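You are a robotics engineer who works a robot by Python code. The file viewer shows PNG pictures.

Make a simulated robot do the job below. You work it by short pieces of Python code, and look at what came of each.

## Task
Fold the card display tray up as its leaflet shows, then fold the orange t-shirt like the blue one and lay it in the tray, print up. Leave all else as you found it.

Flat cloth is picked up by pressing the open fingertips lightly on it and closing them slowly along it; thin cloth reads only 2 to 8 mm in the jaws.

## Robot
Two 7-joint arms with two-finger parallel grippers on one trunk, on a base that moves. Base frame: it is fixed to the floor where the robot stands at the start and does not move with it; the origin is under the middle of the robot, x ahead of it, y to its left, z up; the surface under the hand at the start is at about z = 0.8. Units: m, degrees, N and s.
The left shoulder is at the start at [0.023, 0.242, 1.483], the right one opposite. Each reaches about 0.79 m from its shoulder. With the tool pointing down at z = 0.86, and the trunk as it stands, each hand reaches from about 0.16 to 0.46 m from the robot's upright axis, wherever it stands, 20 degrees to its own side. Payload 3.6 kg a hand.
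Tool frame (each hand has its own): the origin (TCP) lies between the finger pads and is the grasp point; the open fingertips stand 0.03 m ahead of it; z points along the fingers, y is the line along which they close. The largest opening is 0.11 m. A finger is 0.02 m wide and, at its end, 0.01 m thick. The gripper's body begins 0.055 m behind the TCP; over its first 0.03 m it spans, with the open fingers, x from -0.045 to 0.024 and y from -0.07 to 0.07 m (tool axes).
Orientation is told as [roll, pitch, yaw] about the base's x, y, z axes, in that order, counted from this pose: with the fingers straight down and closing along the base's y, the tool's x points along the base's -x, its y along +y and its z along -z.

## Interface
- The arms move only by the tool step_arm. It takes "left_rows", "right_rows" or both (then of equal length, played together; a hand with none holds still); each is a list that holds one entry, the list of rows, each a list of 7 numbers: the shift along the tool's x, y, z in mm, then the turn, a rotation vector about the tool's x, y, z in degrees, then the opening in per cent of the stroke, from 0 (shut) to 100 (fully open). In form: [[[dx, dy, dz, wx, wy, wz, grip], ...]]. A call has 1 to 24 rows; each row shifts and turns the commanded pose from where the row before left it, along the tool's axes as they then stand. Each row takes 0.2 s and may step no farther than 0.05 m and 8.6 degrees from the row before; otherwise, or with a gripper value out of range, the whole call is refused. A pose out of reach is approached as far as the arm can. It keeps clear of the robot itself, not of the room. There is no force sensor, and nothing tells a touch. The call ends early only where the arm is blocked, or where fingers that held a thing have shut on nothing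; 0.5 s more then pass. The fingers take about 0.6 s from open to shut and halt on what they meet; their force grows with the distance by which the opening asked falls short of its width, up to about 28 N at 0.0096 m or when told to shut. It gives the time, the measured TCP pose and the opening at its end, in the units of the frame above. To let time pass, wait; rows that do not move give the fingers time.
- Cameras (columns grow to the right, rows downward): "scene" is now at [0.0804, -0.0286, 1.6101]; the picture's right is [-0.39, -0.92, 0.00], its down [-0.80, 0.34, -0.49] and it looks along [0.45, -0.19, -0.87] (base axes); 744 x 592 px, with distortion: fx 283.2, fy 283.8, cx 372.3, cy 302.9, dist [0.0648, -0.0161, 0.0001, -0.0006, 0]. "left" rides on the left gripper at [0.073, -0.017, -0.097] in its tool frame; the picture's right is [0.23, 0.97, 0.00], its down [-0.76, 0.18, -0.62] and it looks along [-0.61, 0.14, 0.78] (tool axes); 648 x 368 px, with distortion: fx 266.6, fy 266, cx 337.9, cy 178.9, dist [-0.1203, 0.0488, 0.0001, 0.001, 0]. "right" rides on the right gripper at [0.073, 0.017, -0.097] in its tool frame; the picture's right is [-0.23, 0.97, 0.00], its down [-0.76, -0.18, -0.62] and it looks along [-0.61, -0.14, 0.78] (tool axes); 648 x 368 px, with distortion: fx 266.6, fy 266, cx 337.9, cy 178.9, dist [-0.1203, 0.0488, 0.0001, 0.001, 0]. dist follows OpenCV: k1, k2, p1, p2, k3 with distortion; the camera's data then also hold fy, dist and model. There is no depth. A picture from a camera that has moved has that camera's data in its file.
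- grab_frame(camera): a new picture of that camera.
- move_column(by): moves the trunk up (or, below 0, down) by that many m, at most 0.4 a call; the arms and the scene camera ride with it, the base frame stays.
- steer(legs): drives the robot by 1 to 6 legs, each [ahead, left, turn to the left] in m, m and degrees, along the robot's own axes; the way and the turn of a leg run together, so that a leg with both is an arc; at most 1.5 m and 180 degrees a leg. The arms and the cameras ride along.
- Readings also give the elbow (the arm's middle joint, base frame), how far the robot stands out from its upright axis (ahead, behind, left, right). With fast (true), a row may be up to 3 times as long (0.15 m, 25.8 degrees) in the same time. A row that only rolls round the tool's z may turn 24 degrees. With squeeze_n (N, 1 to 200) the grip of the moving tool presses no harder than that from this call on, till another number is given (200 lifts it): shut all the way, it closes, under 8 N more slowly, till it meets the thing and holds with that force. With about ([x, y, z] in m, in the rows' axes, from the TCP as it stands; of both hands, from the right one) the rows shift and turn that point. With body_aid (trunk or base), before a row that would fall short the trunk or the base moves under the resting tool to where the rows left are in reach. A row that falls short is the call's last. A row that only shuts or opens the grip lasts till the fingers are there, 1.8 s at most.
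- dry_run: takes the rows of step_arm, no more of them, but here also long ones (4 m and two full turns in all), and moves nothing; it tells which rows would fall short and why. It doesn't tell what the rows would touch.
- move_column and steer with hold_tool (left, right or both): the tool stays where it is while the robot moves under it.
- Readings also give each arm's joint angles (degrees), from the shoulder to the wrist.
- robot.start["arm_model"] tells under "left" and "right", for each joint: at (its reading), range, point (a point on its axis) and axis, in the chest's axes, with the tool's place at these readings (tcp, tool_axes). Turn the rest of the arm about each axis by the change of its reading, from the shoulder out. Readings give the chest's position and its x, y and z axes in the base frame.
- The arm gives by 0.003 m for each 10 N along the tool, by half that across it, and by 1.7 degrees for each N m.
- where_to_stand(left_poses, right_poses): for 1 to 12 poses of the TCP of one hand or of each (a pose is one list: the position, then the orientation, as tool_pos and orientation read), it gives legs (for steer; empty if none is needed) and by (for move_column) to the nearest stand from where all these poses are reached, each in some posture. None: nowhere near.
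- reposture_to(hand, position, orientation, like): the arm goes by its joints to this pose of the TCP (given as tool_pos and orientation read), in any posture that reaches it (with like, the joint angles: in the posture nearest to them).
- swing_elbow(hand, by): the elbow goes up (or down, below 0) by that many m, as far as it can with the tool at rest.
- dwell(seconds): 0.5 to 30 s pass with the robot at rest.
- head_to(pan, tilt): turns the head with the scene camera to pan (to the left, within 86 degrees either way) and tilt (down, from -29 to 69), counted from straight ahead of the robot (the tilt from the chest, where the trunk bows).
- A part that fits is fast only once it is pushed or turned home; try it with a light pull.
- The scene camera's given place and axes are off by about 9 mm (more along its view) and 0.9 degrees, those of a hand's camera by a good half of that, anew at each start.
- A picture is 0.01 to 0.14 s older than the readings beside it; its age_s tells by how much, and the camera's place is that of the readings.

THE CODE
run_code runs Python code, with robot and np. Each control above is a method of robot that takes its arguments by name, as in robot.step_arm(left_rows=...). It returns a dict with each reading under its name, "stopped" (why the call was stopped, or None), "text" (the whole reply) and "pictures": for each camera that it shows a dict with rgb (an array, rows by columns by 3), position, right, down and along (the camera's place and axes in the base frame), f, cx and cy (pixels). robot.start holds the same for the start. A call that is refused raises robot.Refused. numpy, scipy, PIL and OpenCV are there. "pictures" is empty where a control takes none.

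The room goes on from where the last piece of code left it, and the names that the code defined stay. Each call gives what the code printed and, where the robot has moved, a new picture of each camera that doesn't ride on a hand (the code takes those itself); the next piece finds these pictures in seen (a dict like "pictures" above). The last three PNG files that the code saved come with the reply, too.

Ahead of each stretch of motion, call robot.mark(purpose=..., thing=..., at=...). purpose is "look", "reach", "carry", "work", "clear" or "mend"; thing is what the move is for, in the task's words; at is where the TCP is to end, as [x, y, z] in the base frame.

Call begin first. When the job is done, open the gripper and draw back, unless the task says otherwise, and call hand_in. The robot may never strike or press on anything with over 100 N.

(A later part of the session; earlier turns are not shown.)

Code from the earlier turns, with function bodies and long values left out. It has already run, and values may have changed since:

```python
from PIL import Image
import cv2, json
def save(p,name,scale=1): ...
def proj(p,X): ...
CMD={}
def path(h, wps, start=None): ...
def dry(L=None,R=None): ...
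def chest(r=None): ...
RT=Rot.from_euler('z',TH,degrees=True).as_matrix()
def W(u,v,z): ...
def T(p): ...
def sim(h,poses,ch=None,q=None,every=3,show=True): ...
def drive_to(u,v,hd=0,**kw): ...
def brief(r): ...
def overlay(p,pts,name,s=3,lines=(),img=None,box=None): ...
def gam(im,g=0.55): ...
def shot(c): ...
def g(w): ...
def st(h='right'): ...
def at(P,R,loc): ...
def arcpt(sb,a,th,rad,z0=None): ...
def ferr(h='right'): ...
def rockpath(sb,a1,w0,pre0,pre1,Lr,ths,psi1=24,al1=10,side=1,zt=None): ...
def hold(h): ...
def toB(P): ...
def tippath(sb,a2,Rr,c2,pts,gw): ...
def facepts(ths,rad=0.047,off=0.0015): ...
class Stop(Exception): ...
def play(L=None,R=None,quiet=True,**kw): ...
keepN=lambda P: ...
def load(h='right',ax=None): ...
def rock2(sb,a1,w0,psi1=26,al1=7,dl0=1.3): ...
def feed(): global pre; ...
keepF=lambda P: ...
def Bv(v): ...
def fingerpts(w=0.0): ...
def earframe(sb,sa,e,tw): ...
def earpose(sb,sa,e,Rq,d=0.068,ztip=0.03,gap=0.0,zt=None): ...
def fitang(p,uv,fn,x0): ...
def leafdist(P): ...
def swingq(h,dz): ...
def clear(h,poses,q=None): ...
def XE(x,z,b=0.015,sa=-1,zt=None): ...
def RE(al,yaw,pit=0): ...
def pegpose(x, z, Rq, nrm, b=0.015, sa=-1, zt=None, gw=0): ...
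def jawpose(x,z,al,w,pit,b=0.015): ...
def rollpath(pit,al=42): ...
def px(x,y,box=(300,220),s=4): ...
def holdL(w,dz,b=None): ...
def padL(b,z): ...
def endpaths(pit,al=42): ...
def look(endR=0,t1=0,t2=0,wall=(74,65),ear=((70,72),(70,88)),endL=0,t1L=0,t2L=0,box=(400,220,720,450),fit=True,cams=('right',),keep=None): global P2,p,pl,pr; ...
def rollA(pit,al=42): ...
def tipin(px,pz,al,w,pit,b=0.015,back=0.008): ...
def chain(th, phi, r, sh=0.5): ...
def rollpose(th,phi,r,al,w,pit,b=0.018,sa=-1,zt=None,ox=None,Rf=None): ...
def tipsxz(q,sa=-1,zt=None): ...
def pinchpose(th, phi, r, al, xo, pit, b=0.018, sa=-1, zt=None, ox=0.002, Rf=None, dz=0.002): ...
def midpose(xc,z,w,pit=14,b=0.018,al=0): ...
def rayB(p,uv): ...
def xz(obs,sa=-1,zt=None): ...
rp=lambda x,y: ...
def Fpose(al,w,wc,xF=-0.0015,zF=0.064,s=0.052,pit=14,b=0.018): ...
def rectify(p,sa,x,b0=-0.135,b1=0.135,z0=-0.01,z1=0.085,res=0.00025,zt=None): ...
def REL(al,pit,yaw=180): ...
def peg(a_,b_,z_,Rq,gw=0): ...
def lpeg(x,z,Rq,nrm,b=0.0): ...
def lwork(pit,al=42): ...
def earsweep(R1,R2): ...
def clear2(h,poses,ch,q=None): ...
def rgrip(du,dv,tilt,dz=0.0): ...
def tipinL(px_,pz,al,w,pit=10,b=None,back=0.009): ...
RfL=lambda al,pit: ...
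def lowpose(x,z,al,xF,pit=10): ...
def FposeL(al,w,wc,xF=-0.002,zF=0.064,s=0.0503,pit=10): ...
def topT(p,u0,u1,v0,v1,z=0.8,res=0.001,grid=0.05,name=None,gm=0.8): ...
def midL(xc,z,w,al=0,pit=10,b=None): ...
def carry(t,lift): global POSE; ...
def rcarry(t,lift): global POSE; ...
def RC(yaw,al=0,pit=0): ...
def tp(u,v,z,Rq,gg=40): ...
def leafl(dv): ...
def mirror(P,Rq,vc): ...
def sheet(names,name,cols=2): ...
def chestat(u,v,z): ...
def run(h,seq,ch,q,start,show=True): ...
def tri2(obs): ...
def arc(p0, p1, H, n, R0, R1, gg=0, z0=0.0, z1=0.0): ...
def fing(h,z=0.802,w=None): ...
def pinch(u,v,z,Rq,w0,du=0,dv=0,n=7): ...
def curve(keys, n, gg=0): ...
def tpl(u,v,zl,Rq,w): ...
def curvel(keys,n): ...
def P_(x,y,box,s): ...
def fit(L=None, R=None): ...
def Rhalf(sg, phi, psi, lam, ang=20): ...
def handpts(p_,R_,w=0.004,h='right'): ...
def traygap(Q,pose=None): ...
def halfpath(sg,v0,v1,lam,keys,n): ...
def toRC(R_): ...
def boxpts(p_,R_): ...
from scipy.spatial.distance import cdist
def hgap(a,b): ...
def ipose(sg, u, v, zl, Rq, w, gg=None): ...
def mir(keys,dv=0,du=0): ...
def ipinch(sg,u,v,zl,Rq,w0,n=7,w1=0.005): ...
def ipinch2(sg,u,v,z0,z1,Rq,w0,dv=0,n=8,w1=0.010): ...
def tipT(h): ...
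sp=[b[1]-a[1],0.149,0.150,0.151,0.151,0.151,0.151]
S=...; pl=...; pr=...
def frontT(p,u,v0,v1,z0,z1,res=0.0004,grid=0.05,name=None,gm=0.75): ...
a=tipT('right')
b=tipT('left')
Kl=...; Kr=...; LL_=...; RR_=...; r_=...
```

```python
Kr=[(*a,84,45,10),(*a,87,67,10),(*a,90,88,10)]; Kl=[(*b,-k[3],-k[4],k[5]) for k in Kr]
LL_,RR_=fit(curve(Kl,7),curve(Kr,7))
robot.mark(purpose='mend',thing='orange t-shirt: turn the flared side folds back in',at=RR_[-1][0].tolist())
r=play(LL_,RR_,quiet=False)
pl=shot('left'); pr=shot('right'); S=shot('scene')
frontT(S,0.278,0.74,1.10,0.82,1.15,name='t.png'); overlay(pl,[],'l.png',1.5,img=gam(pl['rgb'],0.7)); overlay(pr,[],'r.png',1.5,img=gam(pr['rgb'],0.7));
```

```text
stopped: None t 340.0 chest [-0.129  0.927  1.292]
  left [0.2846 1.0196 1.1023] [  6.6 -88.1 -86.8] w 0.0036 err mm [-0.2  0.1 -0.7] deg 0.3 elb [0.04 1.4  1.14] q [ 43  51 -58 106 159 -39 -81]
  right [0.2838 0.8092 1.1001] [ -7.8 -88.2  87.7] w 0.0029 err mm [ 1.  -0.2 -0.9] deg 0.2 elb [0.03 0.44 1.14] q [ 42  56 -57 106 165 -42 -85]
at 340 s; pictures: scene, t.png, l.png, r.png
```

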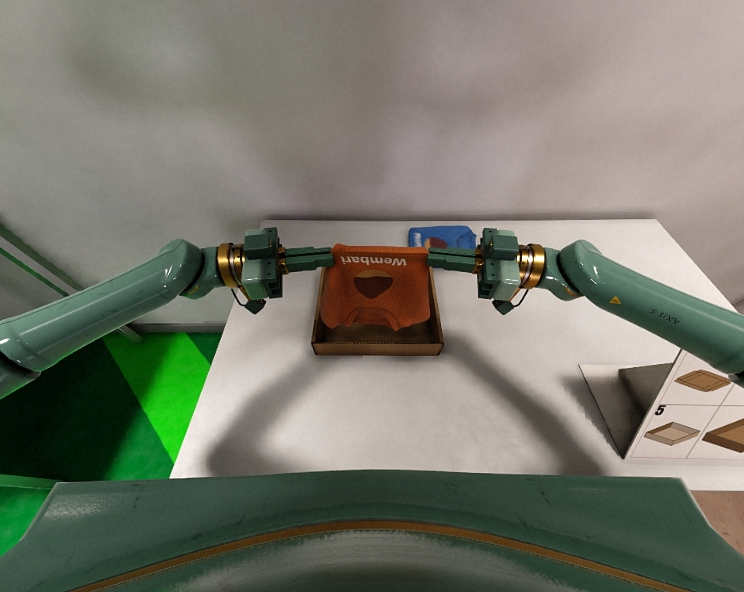

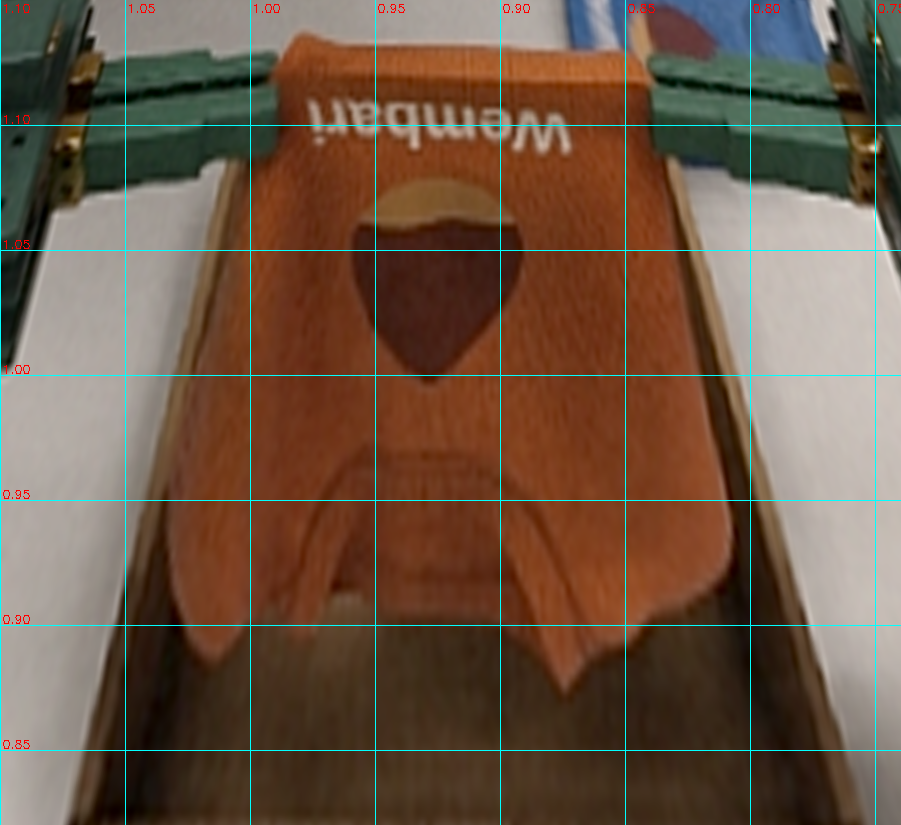

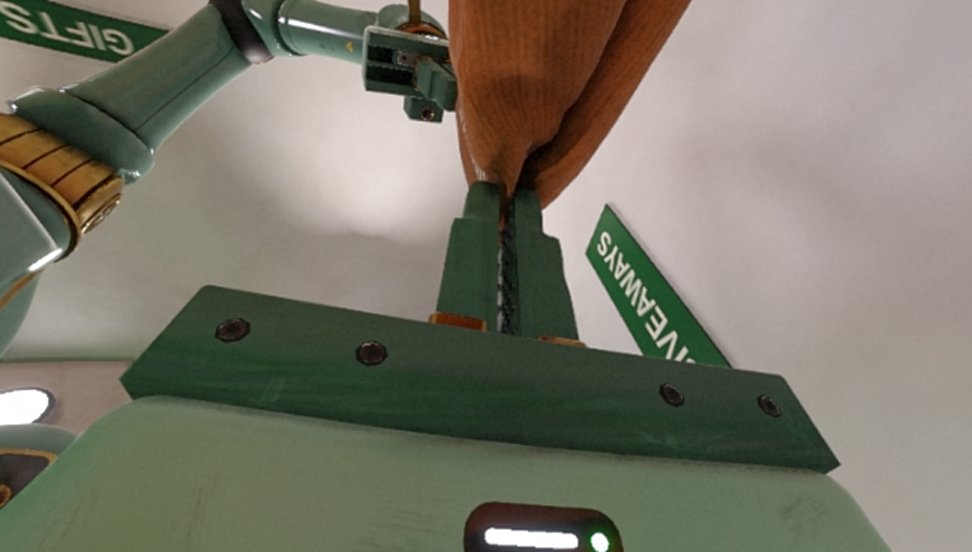

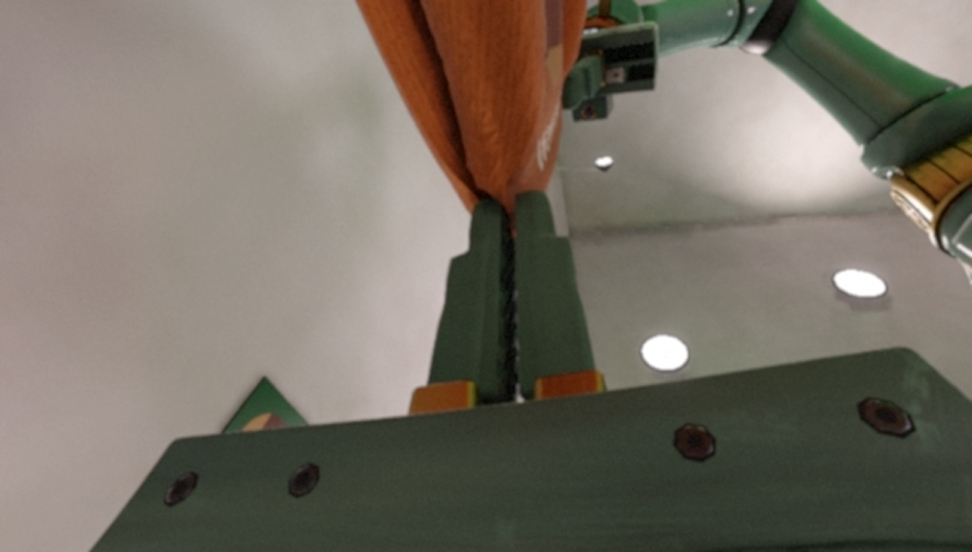

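```python
a=tipT('right'); b=tipT('left'); sp_=b[1]-a[1]
Kr=[(*a,90,88,10),(0.235,0.839,1.092,90,88,9),(0.212,0.838,1.058,90,88,8),(0.245,0.837,1.035,88,87,9),(0.30,0.836,1.018,84,84,11),(0.355,0.835,0.99,77,77,13)]
Kl=[(k[0]+0.002,k[1]+sp_,k[2]+0.002,-k[3],-k[4],k[5]) for k in Kr]
LL_,RR_=fit(curve(Kl,13),curve(Kr,13))
K2r=[Kr[-1],(0.41,0.835,0.94,64,60,16),(0.452,0.836,0.878,48,40,19),(0.470,0.838,0.832,33,22,21)]
K2l=[(k[0]+0.002,k[1]+sp_,k[2]+0.002,-k[3],-k[4],k[5]) for k in K2r]
R2_=curve(K2r,10); L2_=curve(K2l,10)
sim('right',RR_+R2_,every=4); clear2('right',RR_+R2_,chest())
print('tray R',np.round([traygap(handpts(p_,R_)) for p_,R_,_ in RR_+R2_],3)); print('tray L',np.round([traygap(handpts(p_,R_,h='left')) for p_,R_,_ in LL_+L2_],3))
r_=dry(LL_+L2_,RR_+R2_)
```

```text
0 [0.259 0.809 1.1  ] q [ 34  57 -51 111 159 -42 -82] err 0.0000 elb [0.01 0.44 1.14] wr [0.23 0.62 1.11]
4 [0.208 0.808 1.061] q [ 14  53 -35 115 149 -47 -79] err 0.0000 elb [-0.05  0.45  1.1 ] wr [0.18 0.62 1.07]
8 [0.263 0.807 1.029] q [ 19  43 -33 101 144 -56 -69] err 0.0000 elb [-0.02  0.48  1.07] wr [0.23 0.62 1.04]
12 [0.348 0.807 0.997] q [ 33  36 -40  83 137 -59 -57] err 0.0000 elb [0.04 0.52 1.07] wr [0.31 0.63 1.04]
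16 [0.411 0.811 0.944] q [ 49  32 -58  69 120 -52 -36] err 0.0000 elb [0.1  0.54 1.11] wr [0.36 0.66 1.05]
20 [0.451 0.821 0.882] q [ 60  22 -77  55  98 -45  -4] err 0.0000 elb [0.15 0.6  1.13] wr [0.39 0.73 1.03]
22 [0.459 0.828 0.858] q [ 63  16 -84  48  88 -46  14] err 0.0000 elb [0.16 0.63 1.14] wr [0.39 0.76 1.02]
  leaflet dist 0.125 at elb [0.04 0.52 1.07] ikerr 0.0000 last q [ 63.  16. -84.  48.  88. -46.  14.]
tray R [0.152 0.151 0.148 0.139 0.128 0.119 0.108 0.099 0.093 0.091 0.087 0.085
 0.083 0.083 0.081 0.078 0.073 0.065 0.055 0.047 0.04  0.032 0.024]
tray L [0.155 0.153 0.15  0.14  0.129 0.119 0.108 0.098 0.093 0.09  0.086 0.083
 0.081 0.08  0.079 0.076 0.071 0.064 0.055 0.048 0.041 0.033 0.025]
every row is in reach
at 341 s; pictures: scene
```

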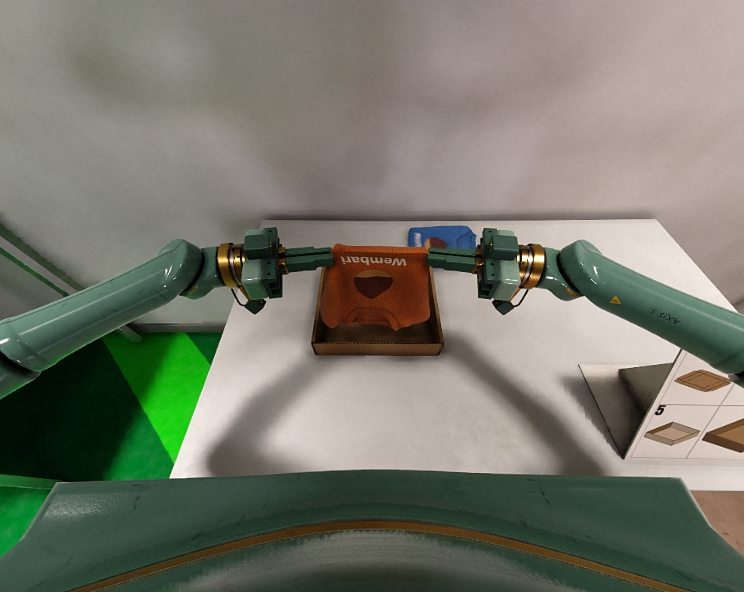

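```python
Kr=[(*a,90,88,10),(0.22,0.838,1.098,90,88,9),(0.18,0.836,1.078,90,88,8),(0.19,0.834,1.048,89,88,8),(0.245,0.833,1.035,87,87,9),(0.30,0.833,1.018,84,84,11),(0.355,0.834,0.99,77,77,13)]
Kl=[(k[0]+0.002,k[1]+sp_,k[2]+0.002,-k[3],-k[4],k[5]) for k in Kr]
LL_,RR_=fit(curve(Kl,16),curve(Kr,16)); r_=dry(LL_,RR_); clear2('right',RR_,chest())
if 'every row is in reach' in r_['text']:
    robot.mark(purpose='carry',thing='orange t-shirt into the tray',at=RR_[-1][0].tolist())
    r=play(LL_,RR_,quiet=False)
    pl=shot('left'); pr=shot('right'); S=shot('scene')
    overlay(pl,[],'l.png',1.5,img=gam(pl['rgb'],0.7)); overlay(pr,[],'r.png',1.5,img=gam(pr['rgb'],0.7)); overlay(S,[],'s.png',5,img=gam(S['rgb'],0.75),box=(270,200,480,390));
```

```text
every row is in reach
  leaflet dist 0.128 at elb [0.04 0.52 1.07] ikerr 0.0000 last q [ 32.  35. -37.  83. 135. -61. -55.]
stopped: None t 344.2 chest [-0.129  0.927  1.292]
  left [0.3506 1.0134 0.9974] [-38.6 -74.1 -37.2] w 0.0036 err mm [ 0.3 -0.  -1.2] deg 0.4 elb [0.06 1.34 1.09] q [ 41  37 -55  83 143 -49 -64]
  right [0.3495 0.8051 0.9952] [ 37.9 -74.1  38. ] w 0.0029 err mm [ 1.2 -0.4 -1.4] deg 0.4 elb [0.05 0.51 1.08] q [ 36  38 -45  82 142 -57 -61]
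at 345 s; pictures: scene, l.png, r.png, s.png
```

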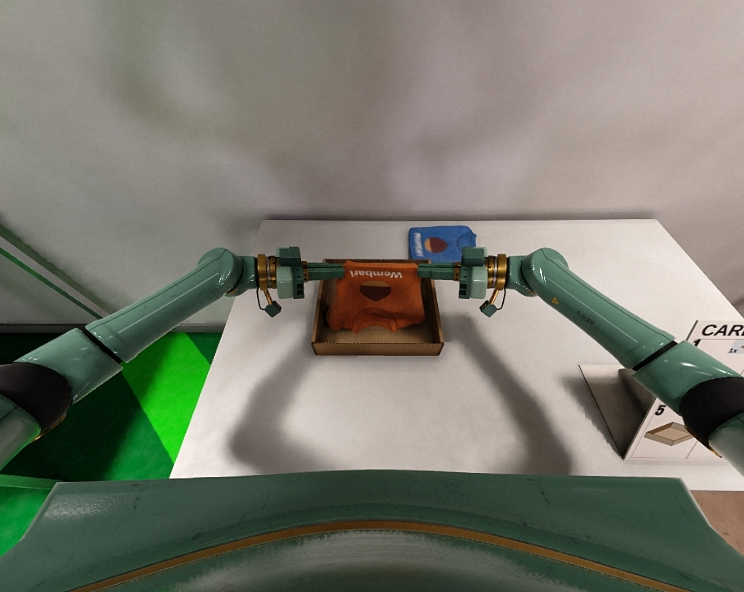

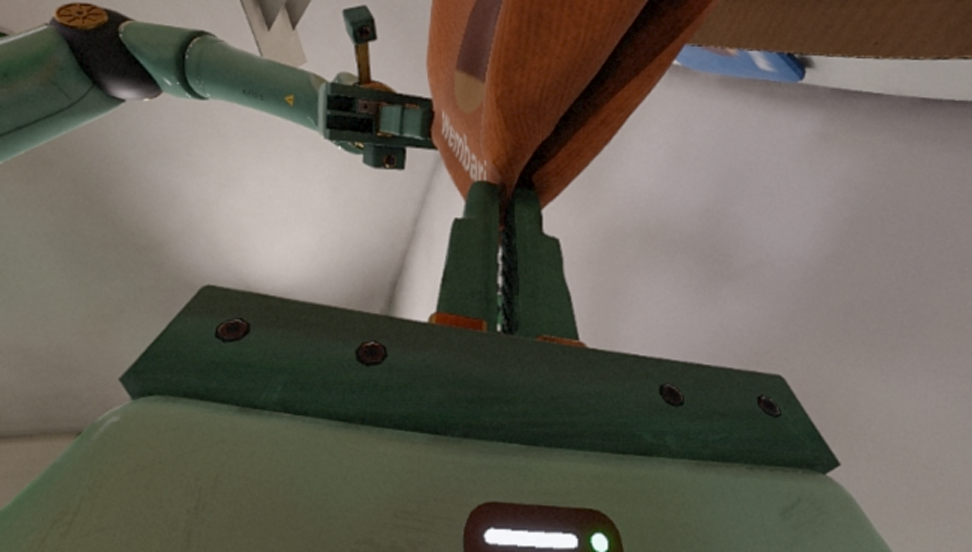

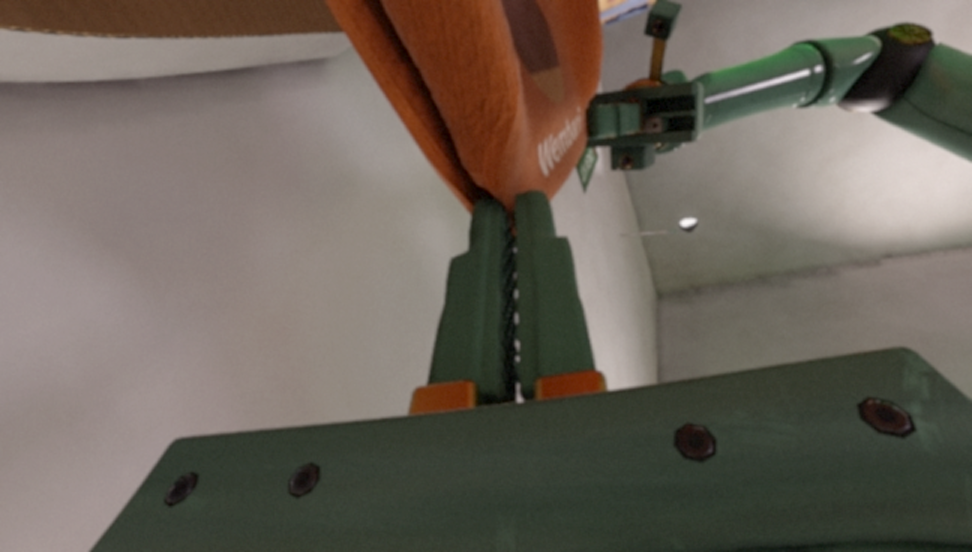

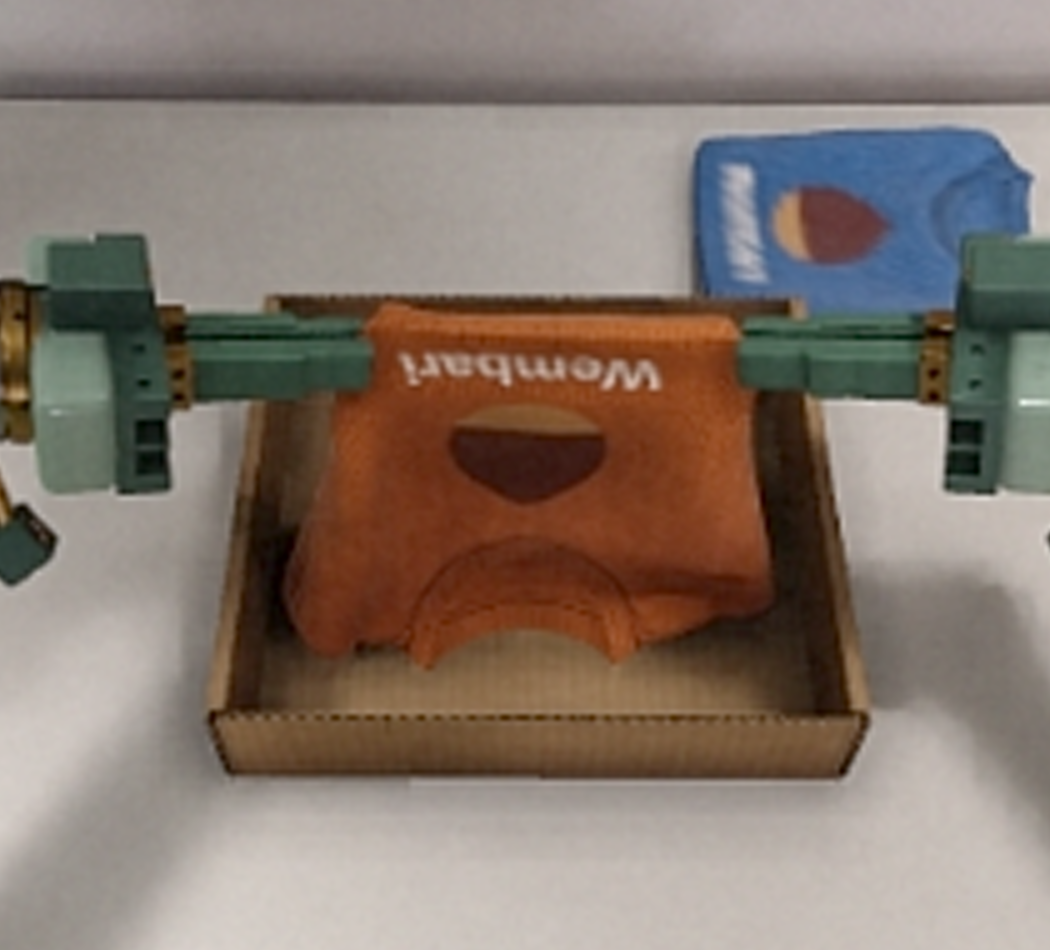

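```python
im=topT(S,0.22,0.60,0.72,1.12,z=0.815,res=0.0004,name='t.png'); frontT(S,0.335,0.74,1.10,0.76,1.05,name='t2.png')
```

```text
at 345 s; pictures: t.png, t2.png
```

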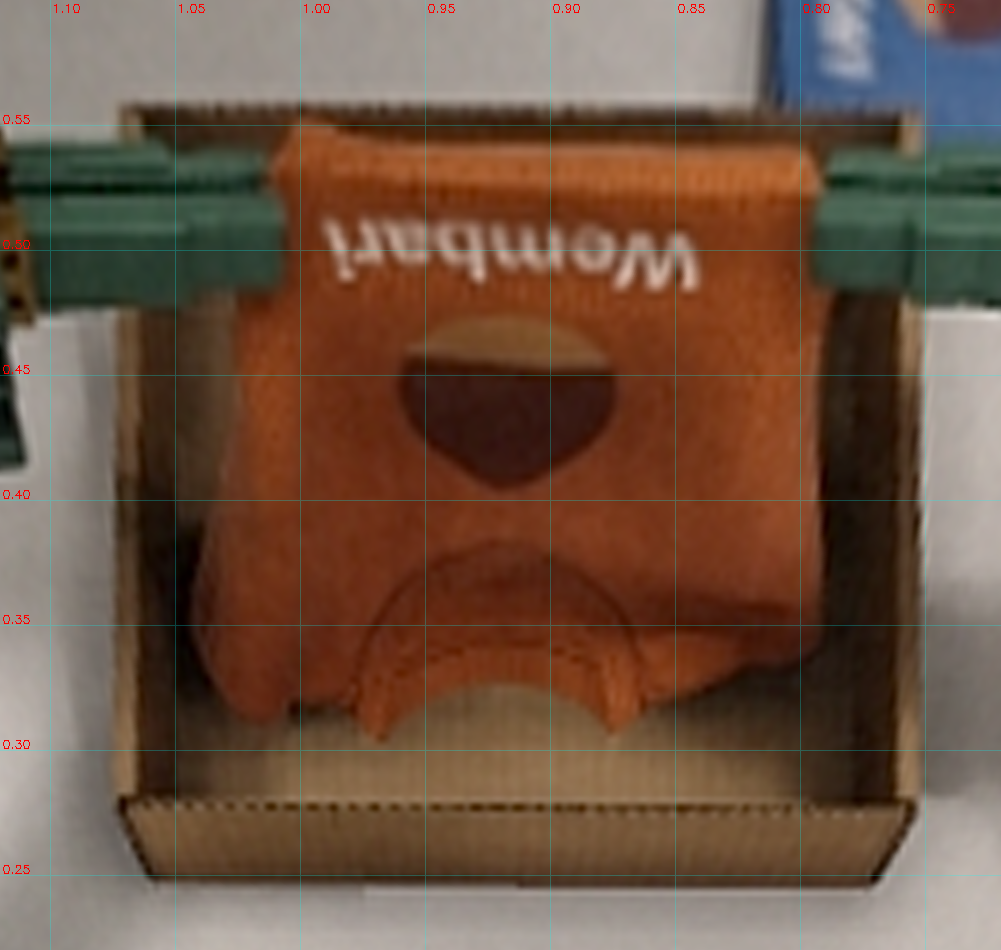

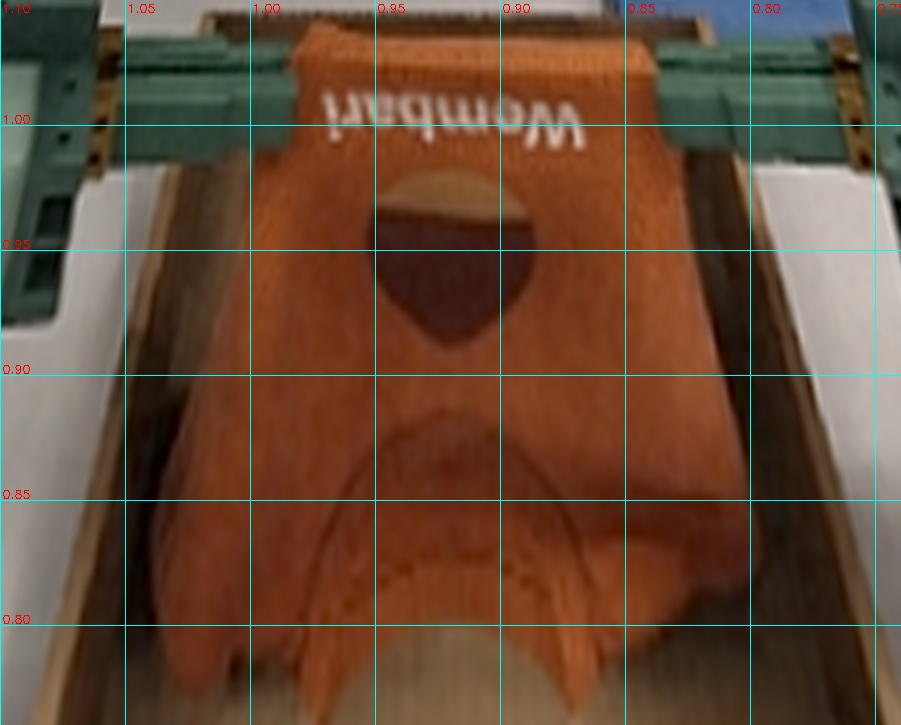

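```python
a=tipT('right'); b=tipT('left'); print(a,b)
for un,yaw,al,pit in((0.02,80,70,0),(0.0,80,70,-5),(-0.02,80,70,-10),(0.0,70,55,-10),(-0.03,75,60,-20)):
    Kr=[(*a,77,77,13),(0.33,0.838,1.09,84,75,10),(0.18,0.85,1.10,85,72,5),(un+0.03,0.86,1.07,yaw,al,pit),(un,0.862,1.0,yaw,al,pit)]
    Kl=[(k[0]+0.002,k[1]+sp_,k[2]+0.002,-k[3],-k[4],k[5]) for k in Kr]
    LL_,RR_=fit(curve(Kl,12),curve(Kr,12)); print(un,yaw,al,pit); q,e=sim('right',RR_,every=30); r_=dry(LL_,RR_)
```

```text
[0.355 0.834 0.99 ] [0.357 0.985 0.992]
0.02 80 70 0
0 [0.345 0.806 1.043] q [ 39  43 -46  90 139 -54 -56] err 0.0000 elb [0.05 0.49 1.1 ] wr [0.31 0.63 1.09]
10 [0.08  0.829 1.094] q [ 25  74 -54 144 113 -30 -39] err 0.0203 elb [-0.05  0.39  1.19] wr [0.09 0.64 1.15]
11 [0.05  0.832 1.08 ] q [ 21  76 -57 144 107 -26 -40] err 0.0451 elb [-0.06  0.39  1.2 ] wr [0.07 0.64 1.13]
12 [0.035 0.833 1.063] q [ 17  75 -60 144 103 -23 -43] err 0.0415 elb [-0.07  0.39  1.19] wr [0.05 0.64 1.11]
13 [0.024 0.834 1.039] q [ 13  74 -62 144 102 -22 -49] err 0.0192 elb [-0.07  0.39  1.18] wr [0.03 0.65 1.1 ]
14 [0.02  0.834 1.01 ] q [ 10  71 -63 142 105 -21 -57] err 0.0000 elb [-0.08  0.4   1.17] wr [0.02 0.66 1.08]
left hand would fall short: row 11, 12 (row 11: joint 4 at its end (1 is at the shoulder); short by 0.01 m and 1.0 degrees; another posture of the arm reaches the last pose; with body_aid the robot looks for a place from which the rows are in reach)
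right hand would fall short: row 11, 12 (row 11: joint 4 at its end (1 is at the shoulder); short by 0.017 m and 1.0 degrees; another posture of the arm reaches the last pose; with body_aid the robot looks for a place from which the rows are in reach)
0.0 80 70 -5
0 [0.345 0.806 1.043] q [ 39  43 -46  90 139 -54 -56] err 0.0000 elb [0.05 0.49 1.1 ] wr [0.31 0.63 1.09]
11 [0.067 0.83  1.094] q [ 24  74 -53 144 118 -34 -42] err 0.0212 elb [-0.05  0.39  1.19] wr [0.08 0.64 1.15]
12 [0.033 0.832 1.08 ] q [ 20  75 -57 144 114 -31 -44] err 0.0454 elb [-0.06  0.39  1.2 ] wr [0.06 0.64 1.13]
13 [0.017 0.833 1.063] q [ 16  75 -59 144 110 -29 -47] err 0.0420 elb [-0.07  0.39  1.19] wr [0.05 0.64 1.11]
14 [0.007 0.834 1.039] q [ 12  73 -61 144 108 -27 -52] err 0.0197 elb [-0.08  0.39  1.18] wr [0.03 0.65 1.09]
15 [0.003 0.834 1.01 ] q [  9  71 -63 142 109 -27 -59] err 0.0000 elb [-0.08  0.4   1.17] wr [0.02 0.66 1.07]
left hand would fall short: row 12, 13 (row 12: joint 4 at its end (1 is at the shoulder); short by 0.011 m and 1.0 degrees; another posture of the arm reaches the last pose; with body_aid the robot looks for a place from which the rows are in reach)
right hand would fall short: row 12, 13 (row 12: joint 4 at its end (1 is at the shoulder); short by 0.02 m and 2.0 degrees; another posture of the arm reaches the last pose; with body_aid the robot looks for a place from which the rows are in reach)
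-0.02 80 70 -10
0 [0.345 0.806 1.043] q [ 39  43 -46  90 139 -54 -56] err 0.0000 elb [0.05 0.49 1.1 ] wr [0.31 0.63 1.09]
11 [0.053 0.83  1.094] q [ 24  73 -53 144 122 -37 -43] err 0.0222 elb [-0.05  0.39  1.19] wr [0.08 0.65 1.15]
12 [0.015 0.832 1.08 ] q [ 19  75 -57 144 118 -36 -45] err 0.0456 elb [-0.06  0.39  1.19] wr [0.06 0.64 1.13]
13 [-0.     0.833  1.062] q [ 16  74 -59 144 114 -34 -48] err 0.0421 elb [-0.07  0.39  1.19] wr [0.05 0.65 1.11]
14 [-0.011  0.834  1.038] q [ 12  73 -62 144 111 -33 -53] err 0.0198 elb [-0.08  0.4   1.18] wr [0.03 0.65 1.09]
15 [-0.015  0.834  1.01 ] q [  9  70 -63 142 112 -33 -59] err 0.0000 elb [-0.08  0.4   1.16] wr [0.02 0.66 1.07]
left hand would fall short: row 12, 13 (row 12: joint 4 at its end (1 is at the shoulder); short by 0.017 m and 2.0 degrees; another posture of the arm reaches the last pose; with body_aid the robot looks for a place from which the rows are in reach)
right hand would fall short: row 12, 13 (row 12: joint 4 at its end (1 is at the shoulder); short by 0.023 m and 2.0 degrees; another posture of the arm reaches the last pose; with body_aid the robot looks for a place from which the rows are in reach)
0.0 70 55 -10
0 [0.345 0.806 1.043] q [ 39  43 -46  90 139 -54 -56] err 0.0000 elb [0.05 0.49 1.1 ] wr [0.31 0.63 1.09]
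10 [0.096 0.829 1.103] q [ 39  70 -57 144 113 -43 -18] err 0.0061 elb [-0.02  0.4   1.2 ] wr [0.11 0.66 1.19]
11 [0.069 0.832 1.099] q [ 41  70 -60 144 109 -47  -7] err 0.0369 elb [-0.02  0.4   1.2 ] wr [0.11 0.66 1.19]
12 [0.035 0.836 1.087] q [ 41  70 -65 144 103 -50   4] err 0.0712 elb [-0.02  0.4   1.2 ] wr [0.1  0.66 1.17]
13 [0.02  0.837 1.069] q [ 37  71 -68 144  96 -48   3] err 0.0787 elb [-0.03  0.4   1.19] wr [0.09 0.66 1.15]
14 [0.009 0.838 1.045] q [ 33  70 -71 144  89 -46   1] err 0.0673 elb [-0.03  0.4   1.18] wr [0.07 0.67 1.13]
15 [0.005 0.838 1.017] q [ 30  68 -73 144  85 -43  -3] err 0.0357 elb [-0.04  0.41  1.17] wr [0.05 0.68 1.11]
left hand would fall short: row 12, 13 (row 12: joint 4 at its end (1 is at the shoulder); short by 0.026 m and 6.0 degrees; the last pose is in reach with the trunk moved by 0.05 m; with body_aid the robot looks for a place from which the rows are in reach)
right hand would fall short: row 11, 12, 13 (row 11: joint 4 at its end (1 is at the shoulder); short by 0.004 m and 1.0 degrees; the last pose is in reach with the trunk moved by 0.05 m; with body_aid the robot looks for a place from which the rows are in reach)
-0.03 75 60 -20
0 [0.345 0.806 1.043] q [ 39  43 -46  90 139 -54 -56] err 0.0000 elb [0.05 0.49 1.1 ] wr [0.31 0.63 1.09]
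11 [0.049 0.832 1.097] q [ 37  69 -58 144 122 -51 -22] err 0.0166 elb [-0.02  0.4   1.19] wr [0.1  0.66 1.18]
12 [0.01  0.836 1.084] q [ 36  68 -63 144 118 -54 -16] err 0.0405 elb [-0.02  0.41  1.18] wr [0.09 0.67 1.16]
13 [-0.005  0.837  1.066] q [ 32  69 -66 144 112 -52 -18] err 0.0447 elb [-0.03  0.41  1.17] wr [0.08 0.67 1.14]
14 [-0.016  0.837  1.042] q [ 28  68 -68 144 107 -50 -21] err 0.0309 elb [-0.04  0.41  1.17] wr [0.06 0.68 1.12]
15 [-0.02   0.838  1.014] q [ 25  66 -70 144 105 -49 -25] err 0.0000 elb [-0.04  0.41  1.15] wr [0.05 0.68 1.1 ]
left hand would fall short: row 12, 13 (row 12: joint 4 at its end (1 is at the shoulder); short by 0.012 m and 2.0 degrees; another posture of the arm reaches the last pose; with body_aid the robot looks for a place from which the rows are in reach)
right hand would fall short: row 12, 13 (row 12: joint 4 at its end (1 is at the shoulder); short by 0.022 m and 4.0 degrees; the last pose is in reach with the trunk moved by 0.05 m; with body_aid the robot looks for a place from which the rows are in reach)
at 346 s; pictures: scene
```

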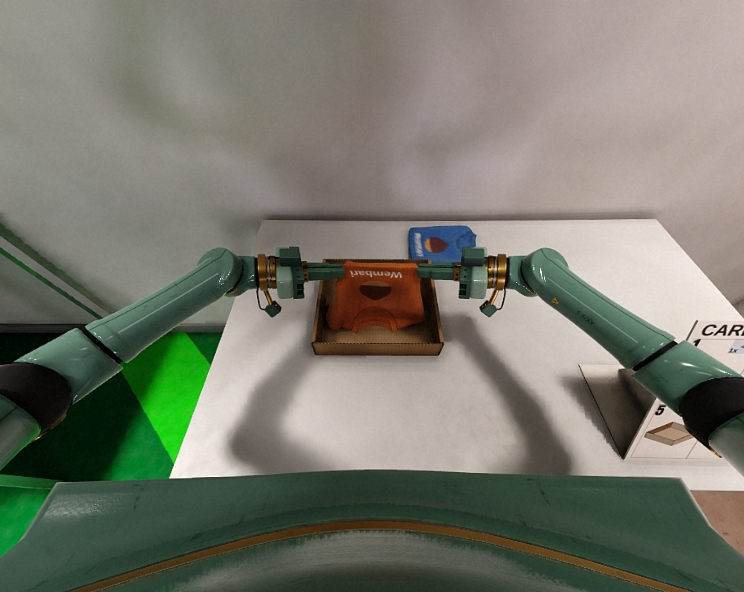

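```python
Kr=[(*a,77,77,13),(0.335,0.838,1.06,82,81,11),(0.29,0.846,1.10,85,84,9),(0.22,0.852,1.10,85,85,7)]
Kl=[(k[0]+0.002,k[1]+sp_,k[2]+0.002,-k[3],-k[4],k[5]) for k in Kr]
LL_,RR_=fit(curve(Kl,7),curve(Kr,7)); r_=dry(LL_,RR_); clear2('right',RR_,chest())
if 'every row is in reach' in r_['text']:
    robot.mark(purpose='mend',thing='orange t-shirt back onto the table to tighten its side folds',at=W(0.15,0.823,1.10).tolist())
    r=play(LL_,RR_)
    r=drive_to(-0.225,0.926); brief(r)
    S=shot('scene'); save(S,'s.png',1.5)
```

```text
every row is in reach
  leaflet dist 0.119 at elb [0.04 0.5  1.09] ikerr 0.0000 last q [ 18.  51. -32. 120. 137. -48. -55.]
stopped None robot at [-0.23   0.929  0.   ] hd 0.1
stopped: None t 349.5 chest [-0.2    0.928  1.292]
  left [0.1474 1.0325 1.1039] [-41.6 -83.4 -41.4] w 0.0036 err mm [0. 0. 0.] deg 0.0 elb [-0.09  1.42  1.13] q [ 29  57 -46 119 146 -41 -66]
  right [0.1451 0.8214 1.1017] [ 42.2 -83.4  40.3] w 0.0029 err mm [0. 0. 0.] deg 0.0 elb [-0.1   0.44  1.11] q [ 22  55 -38 120 141 -44 -60]
at 350 s; pictures: scene, s.png
```

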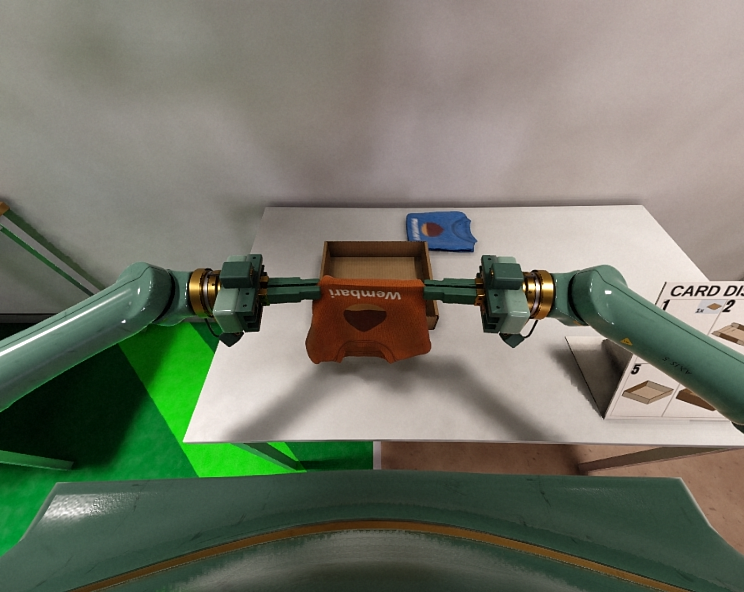

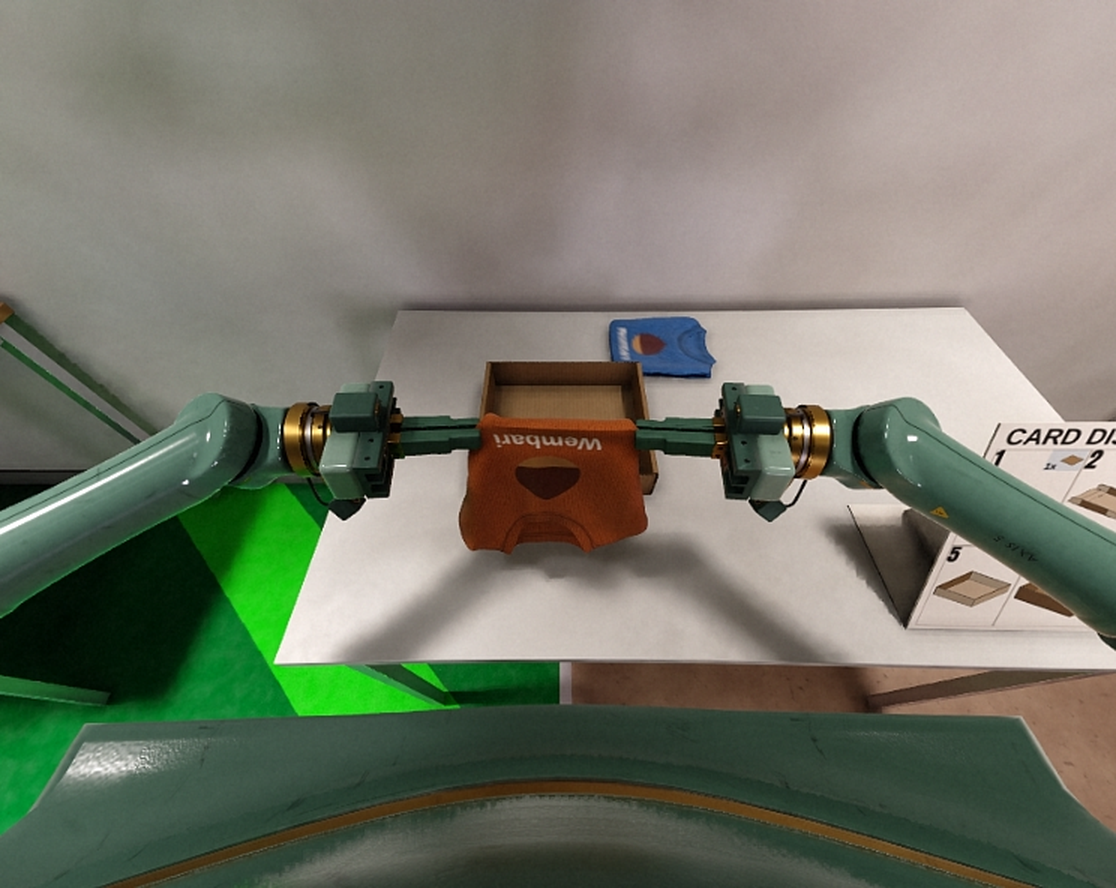

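```python
a=tipT('right'); b=tipT('left'); ra=toRC(CMD['right'][1]); print(a,b,ra)
Kr=[(*a,*ra),(0.07,0.856,1.07,83,85,4),(-0.01,0.859,1.043,80,85,0),(-0.048,0.860,1.012,78,84,-3),(-0.02,0.860,0.982,76,78,0),(0.05,0.860,0.94,67,63,5),(0.125,0.860,0.885,53,44,9),(0.172,0.860,0.845,39,27,11),(0.186,0.860,0.826,32,19,12)]
Kl=[(k[0]+0.002,k[1]+0.151,k[2]+0.002,-k[3],-k[4],k[5]) for k in Kr]; Kl[0]=(*b,*toRC(CMD['left'][1]))
LL_,RR_=fit(curve(Kl,22),curve(Kr,22)); print(len(RR_)); r_=dry(LL_,RR_); sim('right',RR_,every=4); clear2('right',RR_,chest())
print('low',np.round([handpts(p_,R_)[:,2].min()-0.8 for p_,R_,_ in RR_],3),'gap',round(min(hgap(x,y) for x,y in zip(LL_,RR_)),3))
if 'every row is in reach' in r_['text']:
    robot.mark(purpose='mend',thing='orange t-shirt back onto the table',at=RR_[-1][0].tolist())
    r=play(LL_,RR_,quiet=False)
    pl=shot('left'); pr=shot('right'); S=shot('scene')
    overlay(pl,[],'l.png',1.5,img=gam(pl['rgb'],0.7)); overlay(pr,[],'r.png',1.5,img=gam(pr['rgb'],0.7)); im=topT(S,-0.08,0.34,0.72,1.17,z=0.815,res=0.0005,name='t.png')
```

```text
[0.14893759 0.85100753 1.09914562] [0.15099278 1.00281433 1.10132151] [84.9 85.1  7.3]
23
every row is in reach
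0 [0.117 0.823 1.091] q [ 17  56 -37 123 140 -43 -62] err 0.0000 elb [-0.12  0.44  1.11] wr [0.1  0.64 1.11]
4 [1.000e-03 8.290e-01 1.051e+00] q [ -7  60 -32 134 139 -43 -72] err 0.0000 elb [-0.19  0.42  1.12] wr [-0.    0.64  1.07]
8 [-0.044  0.83   1.008] q [-15  58 -33 131 135 -46 -75] err 0.0000 elb [-0.21  0.43  1.11] wr [-0.03  0.64  1.03]
12 [0.027 0.832 0.964] q [  6  58 -48 127 109 -35 -44] err 0.0000 elb [-0.15  0.43  1.11] wr [0.01 0.66 1.04]
16 [0.109 0.838 0.914] q [ 23  48 -56 117  78 -50   7] err 0.0000 elb [-0.09  0.47  1.08] wr [0.08 0.7  1.04]
20 [0.172 0.848 0.865] q [ 32  33 -61 104  65 -75  44] err 0.0000 elb [-0.04  0.54  1.06] wr [0.13 0.77 1.04]
22 [0.18  0.85  0.854] q [ 33  29 -62 101  62 -80  51] err 0.0000 elb [-0.03  0.56  1.05] wr [0.14 0.79 1.03]
  leaflet dist 0.211 at elb [-0.12  0.44  1.11] ikerr 0.0000 last q [ 33.  29. -62. 101.  62. -80.  51.]
low [0.208 0.198 0.188 0.178 0.169 0.159 0.148 0.138 0.13  0.124 0.12  0.117
 0.117 0.116 0.114 0.113 0.112 0.104 0.098 0.093 0.089 0.086 0.084] gap 0.048
stopped: None t 357.4 chest [-0.201  0.928  1.292]
  left [0.1819 1.02   0.8567] [-10.4 -19.9 -28.4] w 0.0036 err mm [ 0.1 -0.5  1. ] deg 0.3 elb [-0.01  1.32  1.08] q [ 41  34 -71 102  64 -74  53]
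  right [0.1797 0.8509 0.8539] [ 10.6 -19.9  28.1] w 0.0025 err mm [-0.1  0.5  0.2] deg 0.1 elb [-0.02  0.55  1.06] q [ 36  30 -64 101  62 -78  52]
at 357 s; pictures: scene, l.png, r.png, t.png
```

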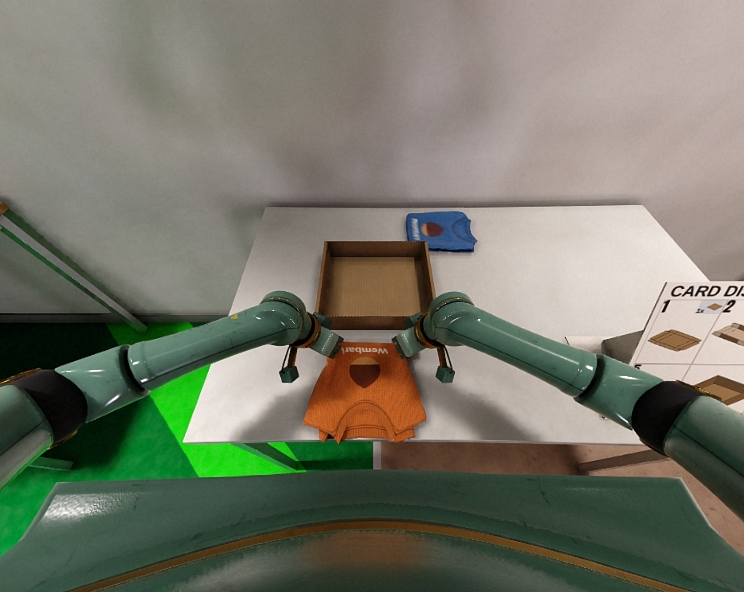

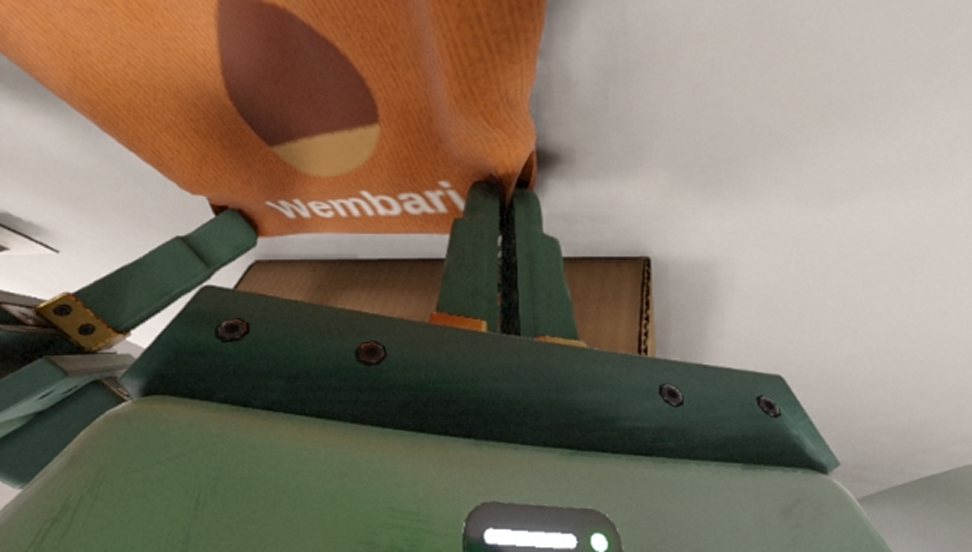

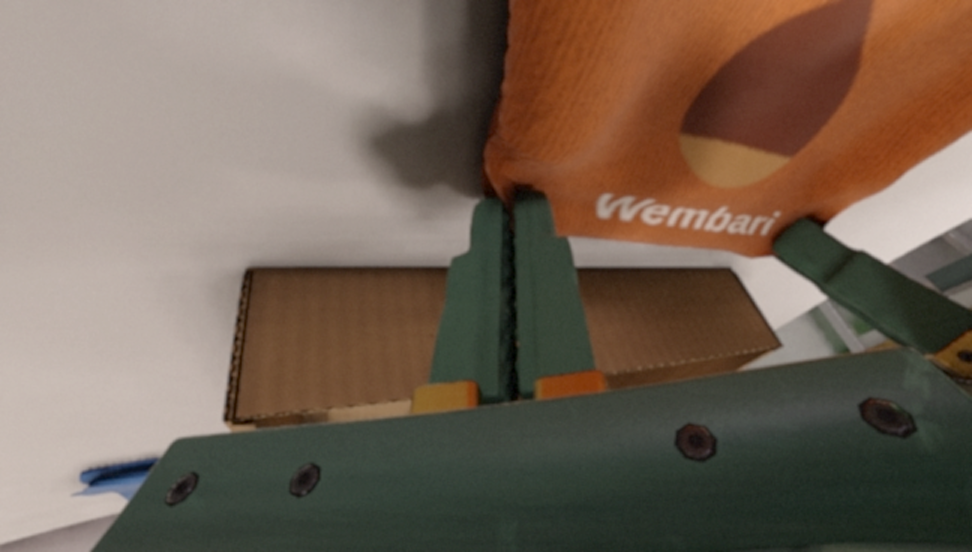

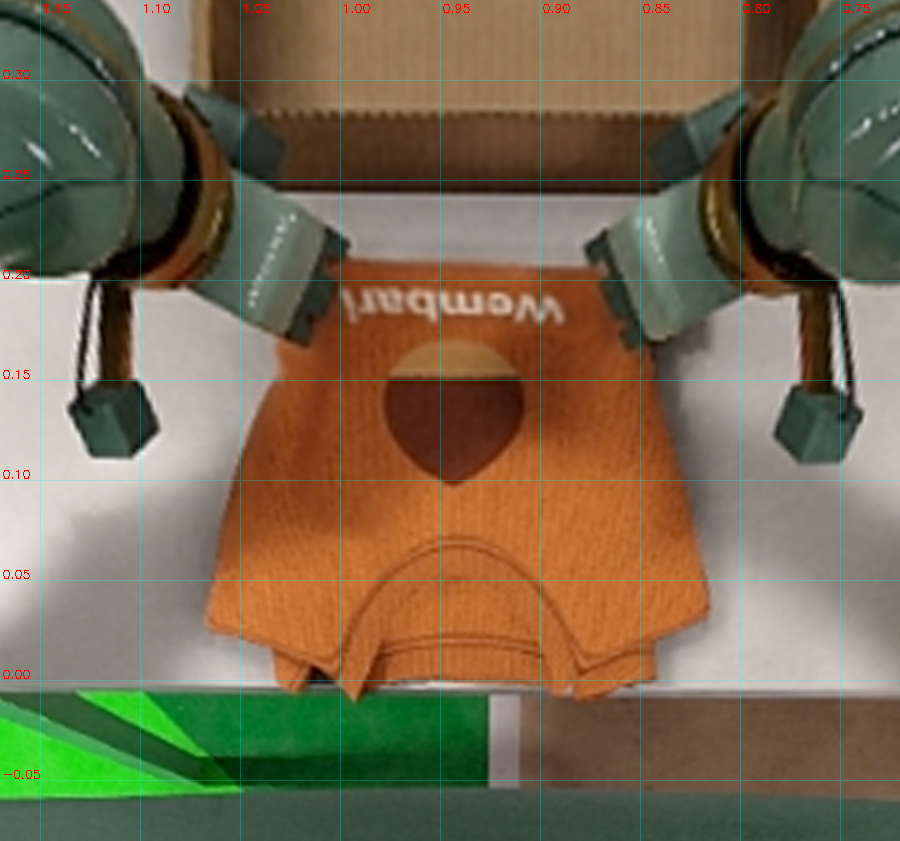

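```python
a=tipT('right'); b=tipT('left'); RW=RC(0,0,32)
Ro=curve([(*a,32,19,12,0.0),(0.186,0.858,0.828,32,19,12,0.014),(0.186,0.853,0.834,32,19,12,0.028),(0.188,0.850,0.865,30,18,13,0.03)],5)
Lo=curve([(*b,-32,-19,12,0.0),(0.188,1.013,0.830,-32,-19,12,0.014),(0.188,1.018,0.836,-32,-19,12,0.028),(0.188,1.028,0.867,-33,-20,11,0.03)],5)
Rin=curve([(0.188,0.850,0.865,30,18,13,0.03),(0.215,0.89,0.905,20,12,20,0.03),(0.26,0.99,0.915,9,5,27,0.03),(0.287,1.06,0.888,0,0,32,0.03)],11)
Lin=curve([(0.188,1.028,0.867,-33,-20,11,0.03),(0.13,1.13,0.91,-58,-23,6,0.032),(0.06,1.19,0.92,-84,-26,1,0.034),(0.035,1.205,0.915,-110,-28,-3,0.036)],11)
Lx,Rx=fit(Lo+Lin,Ro+Rin); print(len(Rx),'gap',np.round([cdist(handpts(*x[:2],h='left'),handpts(*y[:2])).min() for x,y in zip(Lx,Rx)],2))
Rdn=path('right',[tp(0.287,1.06,0.838,RW,0)],start=Rx[-1]); sim('right',Rx+Rdn,every=5); print('tray',round(traygap(handpts(*Rdn[-1][:2])),3))
r_=dry(Lx,Rx+Rdn)
if 'every row is in reach' in r_['text']:
    robot.mark(purpose='mend',thing='card display tray: left end wall, to make room',at=Rx[-1][0].tolist())
    r=play(Lx,Rx,quiet=False)
    pr=shot('right'); S=shot('scene'); overlay(pr,[],'r.png',2,lines=fing('right',0.865),img=gam(pr['rgb'],0.7)); im=topT(S,-0.08,0.34,0.72,1.17,z=0.815,res=0.0005,name='t.png')
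```

```text
16 gap [0.05 0.05 0.06 0.07 0.08 0.11 0.14 0.16 0.18 0.19 0.19 0.16 0.14 0.13
 0.11 0.1 ]
0 [0.18  0.85  0.855] q [ 36  31 -64 101  62 -79  52] err 0.0000 elb [-0.02  0.55  1.06] wr [0.14 0.79 1.03]
5 [0.186 0.847 0.907] q [ 39  32 -63 109  65 -90  66] err 0.0000 elb [-0.01  0.55  1.07] wr [0.14 0.8  1.08]
10 [0.232 0.949 0.94 ] q [  47    9  -67   95   56 -106   91] err 0.0000 elb [0.04 0.66 1.07] wr [0.15 0.93 1.11]
15 [0.271 1.06  0.913] q [ 54 -16 -76  56  41 -91 100] err 0.0000 elb [0.05 0.8  1.11] wr [0.17 1.06 1.07]
17 [0.271 1.06  0.863] q [ 53 -19 -83  44  39 -78  99] err 0.0000 elb [0.04 0.82 1.11] wr [0.17 1.06 1.02]
tray 0.042
every row is in reach
stopped: None t 361.2 chest [-0.201  0.928  1.293]
  left [0.0357 1.2192 0.9421] [   7.9  -27.2 -112.9] w 0.0355 err mm [-0.9  0.2  0.6] deg 0.3 elb [-0.15  1.48  1.25] q [ 32  85 -66 127 105 -56 -64]
  right [0.2713 1.0604 0.9142] [ -0.3 -32.1   0.1] w 0.0293 err mm [0.2 0.4 0.8] deg 0.3 elb [0.04 0.8  1.1 ] q [ 52 -17 -73  56  38 -92  98]
at 361 s; pictures: scene, r.png, t.png
```

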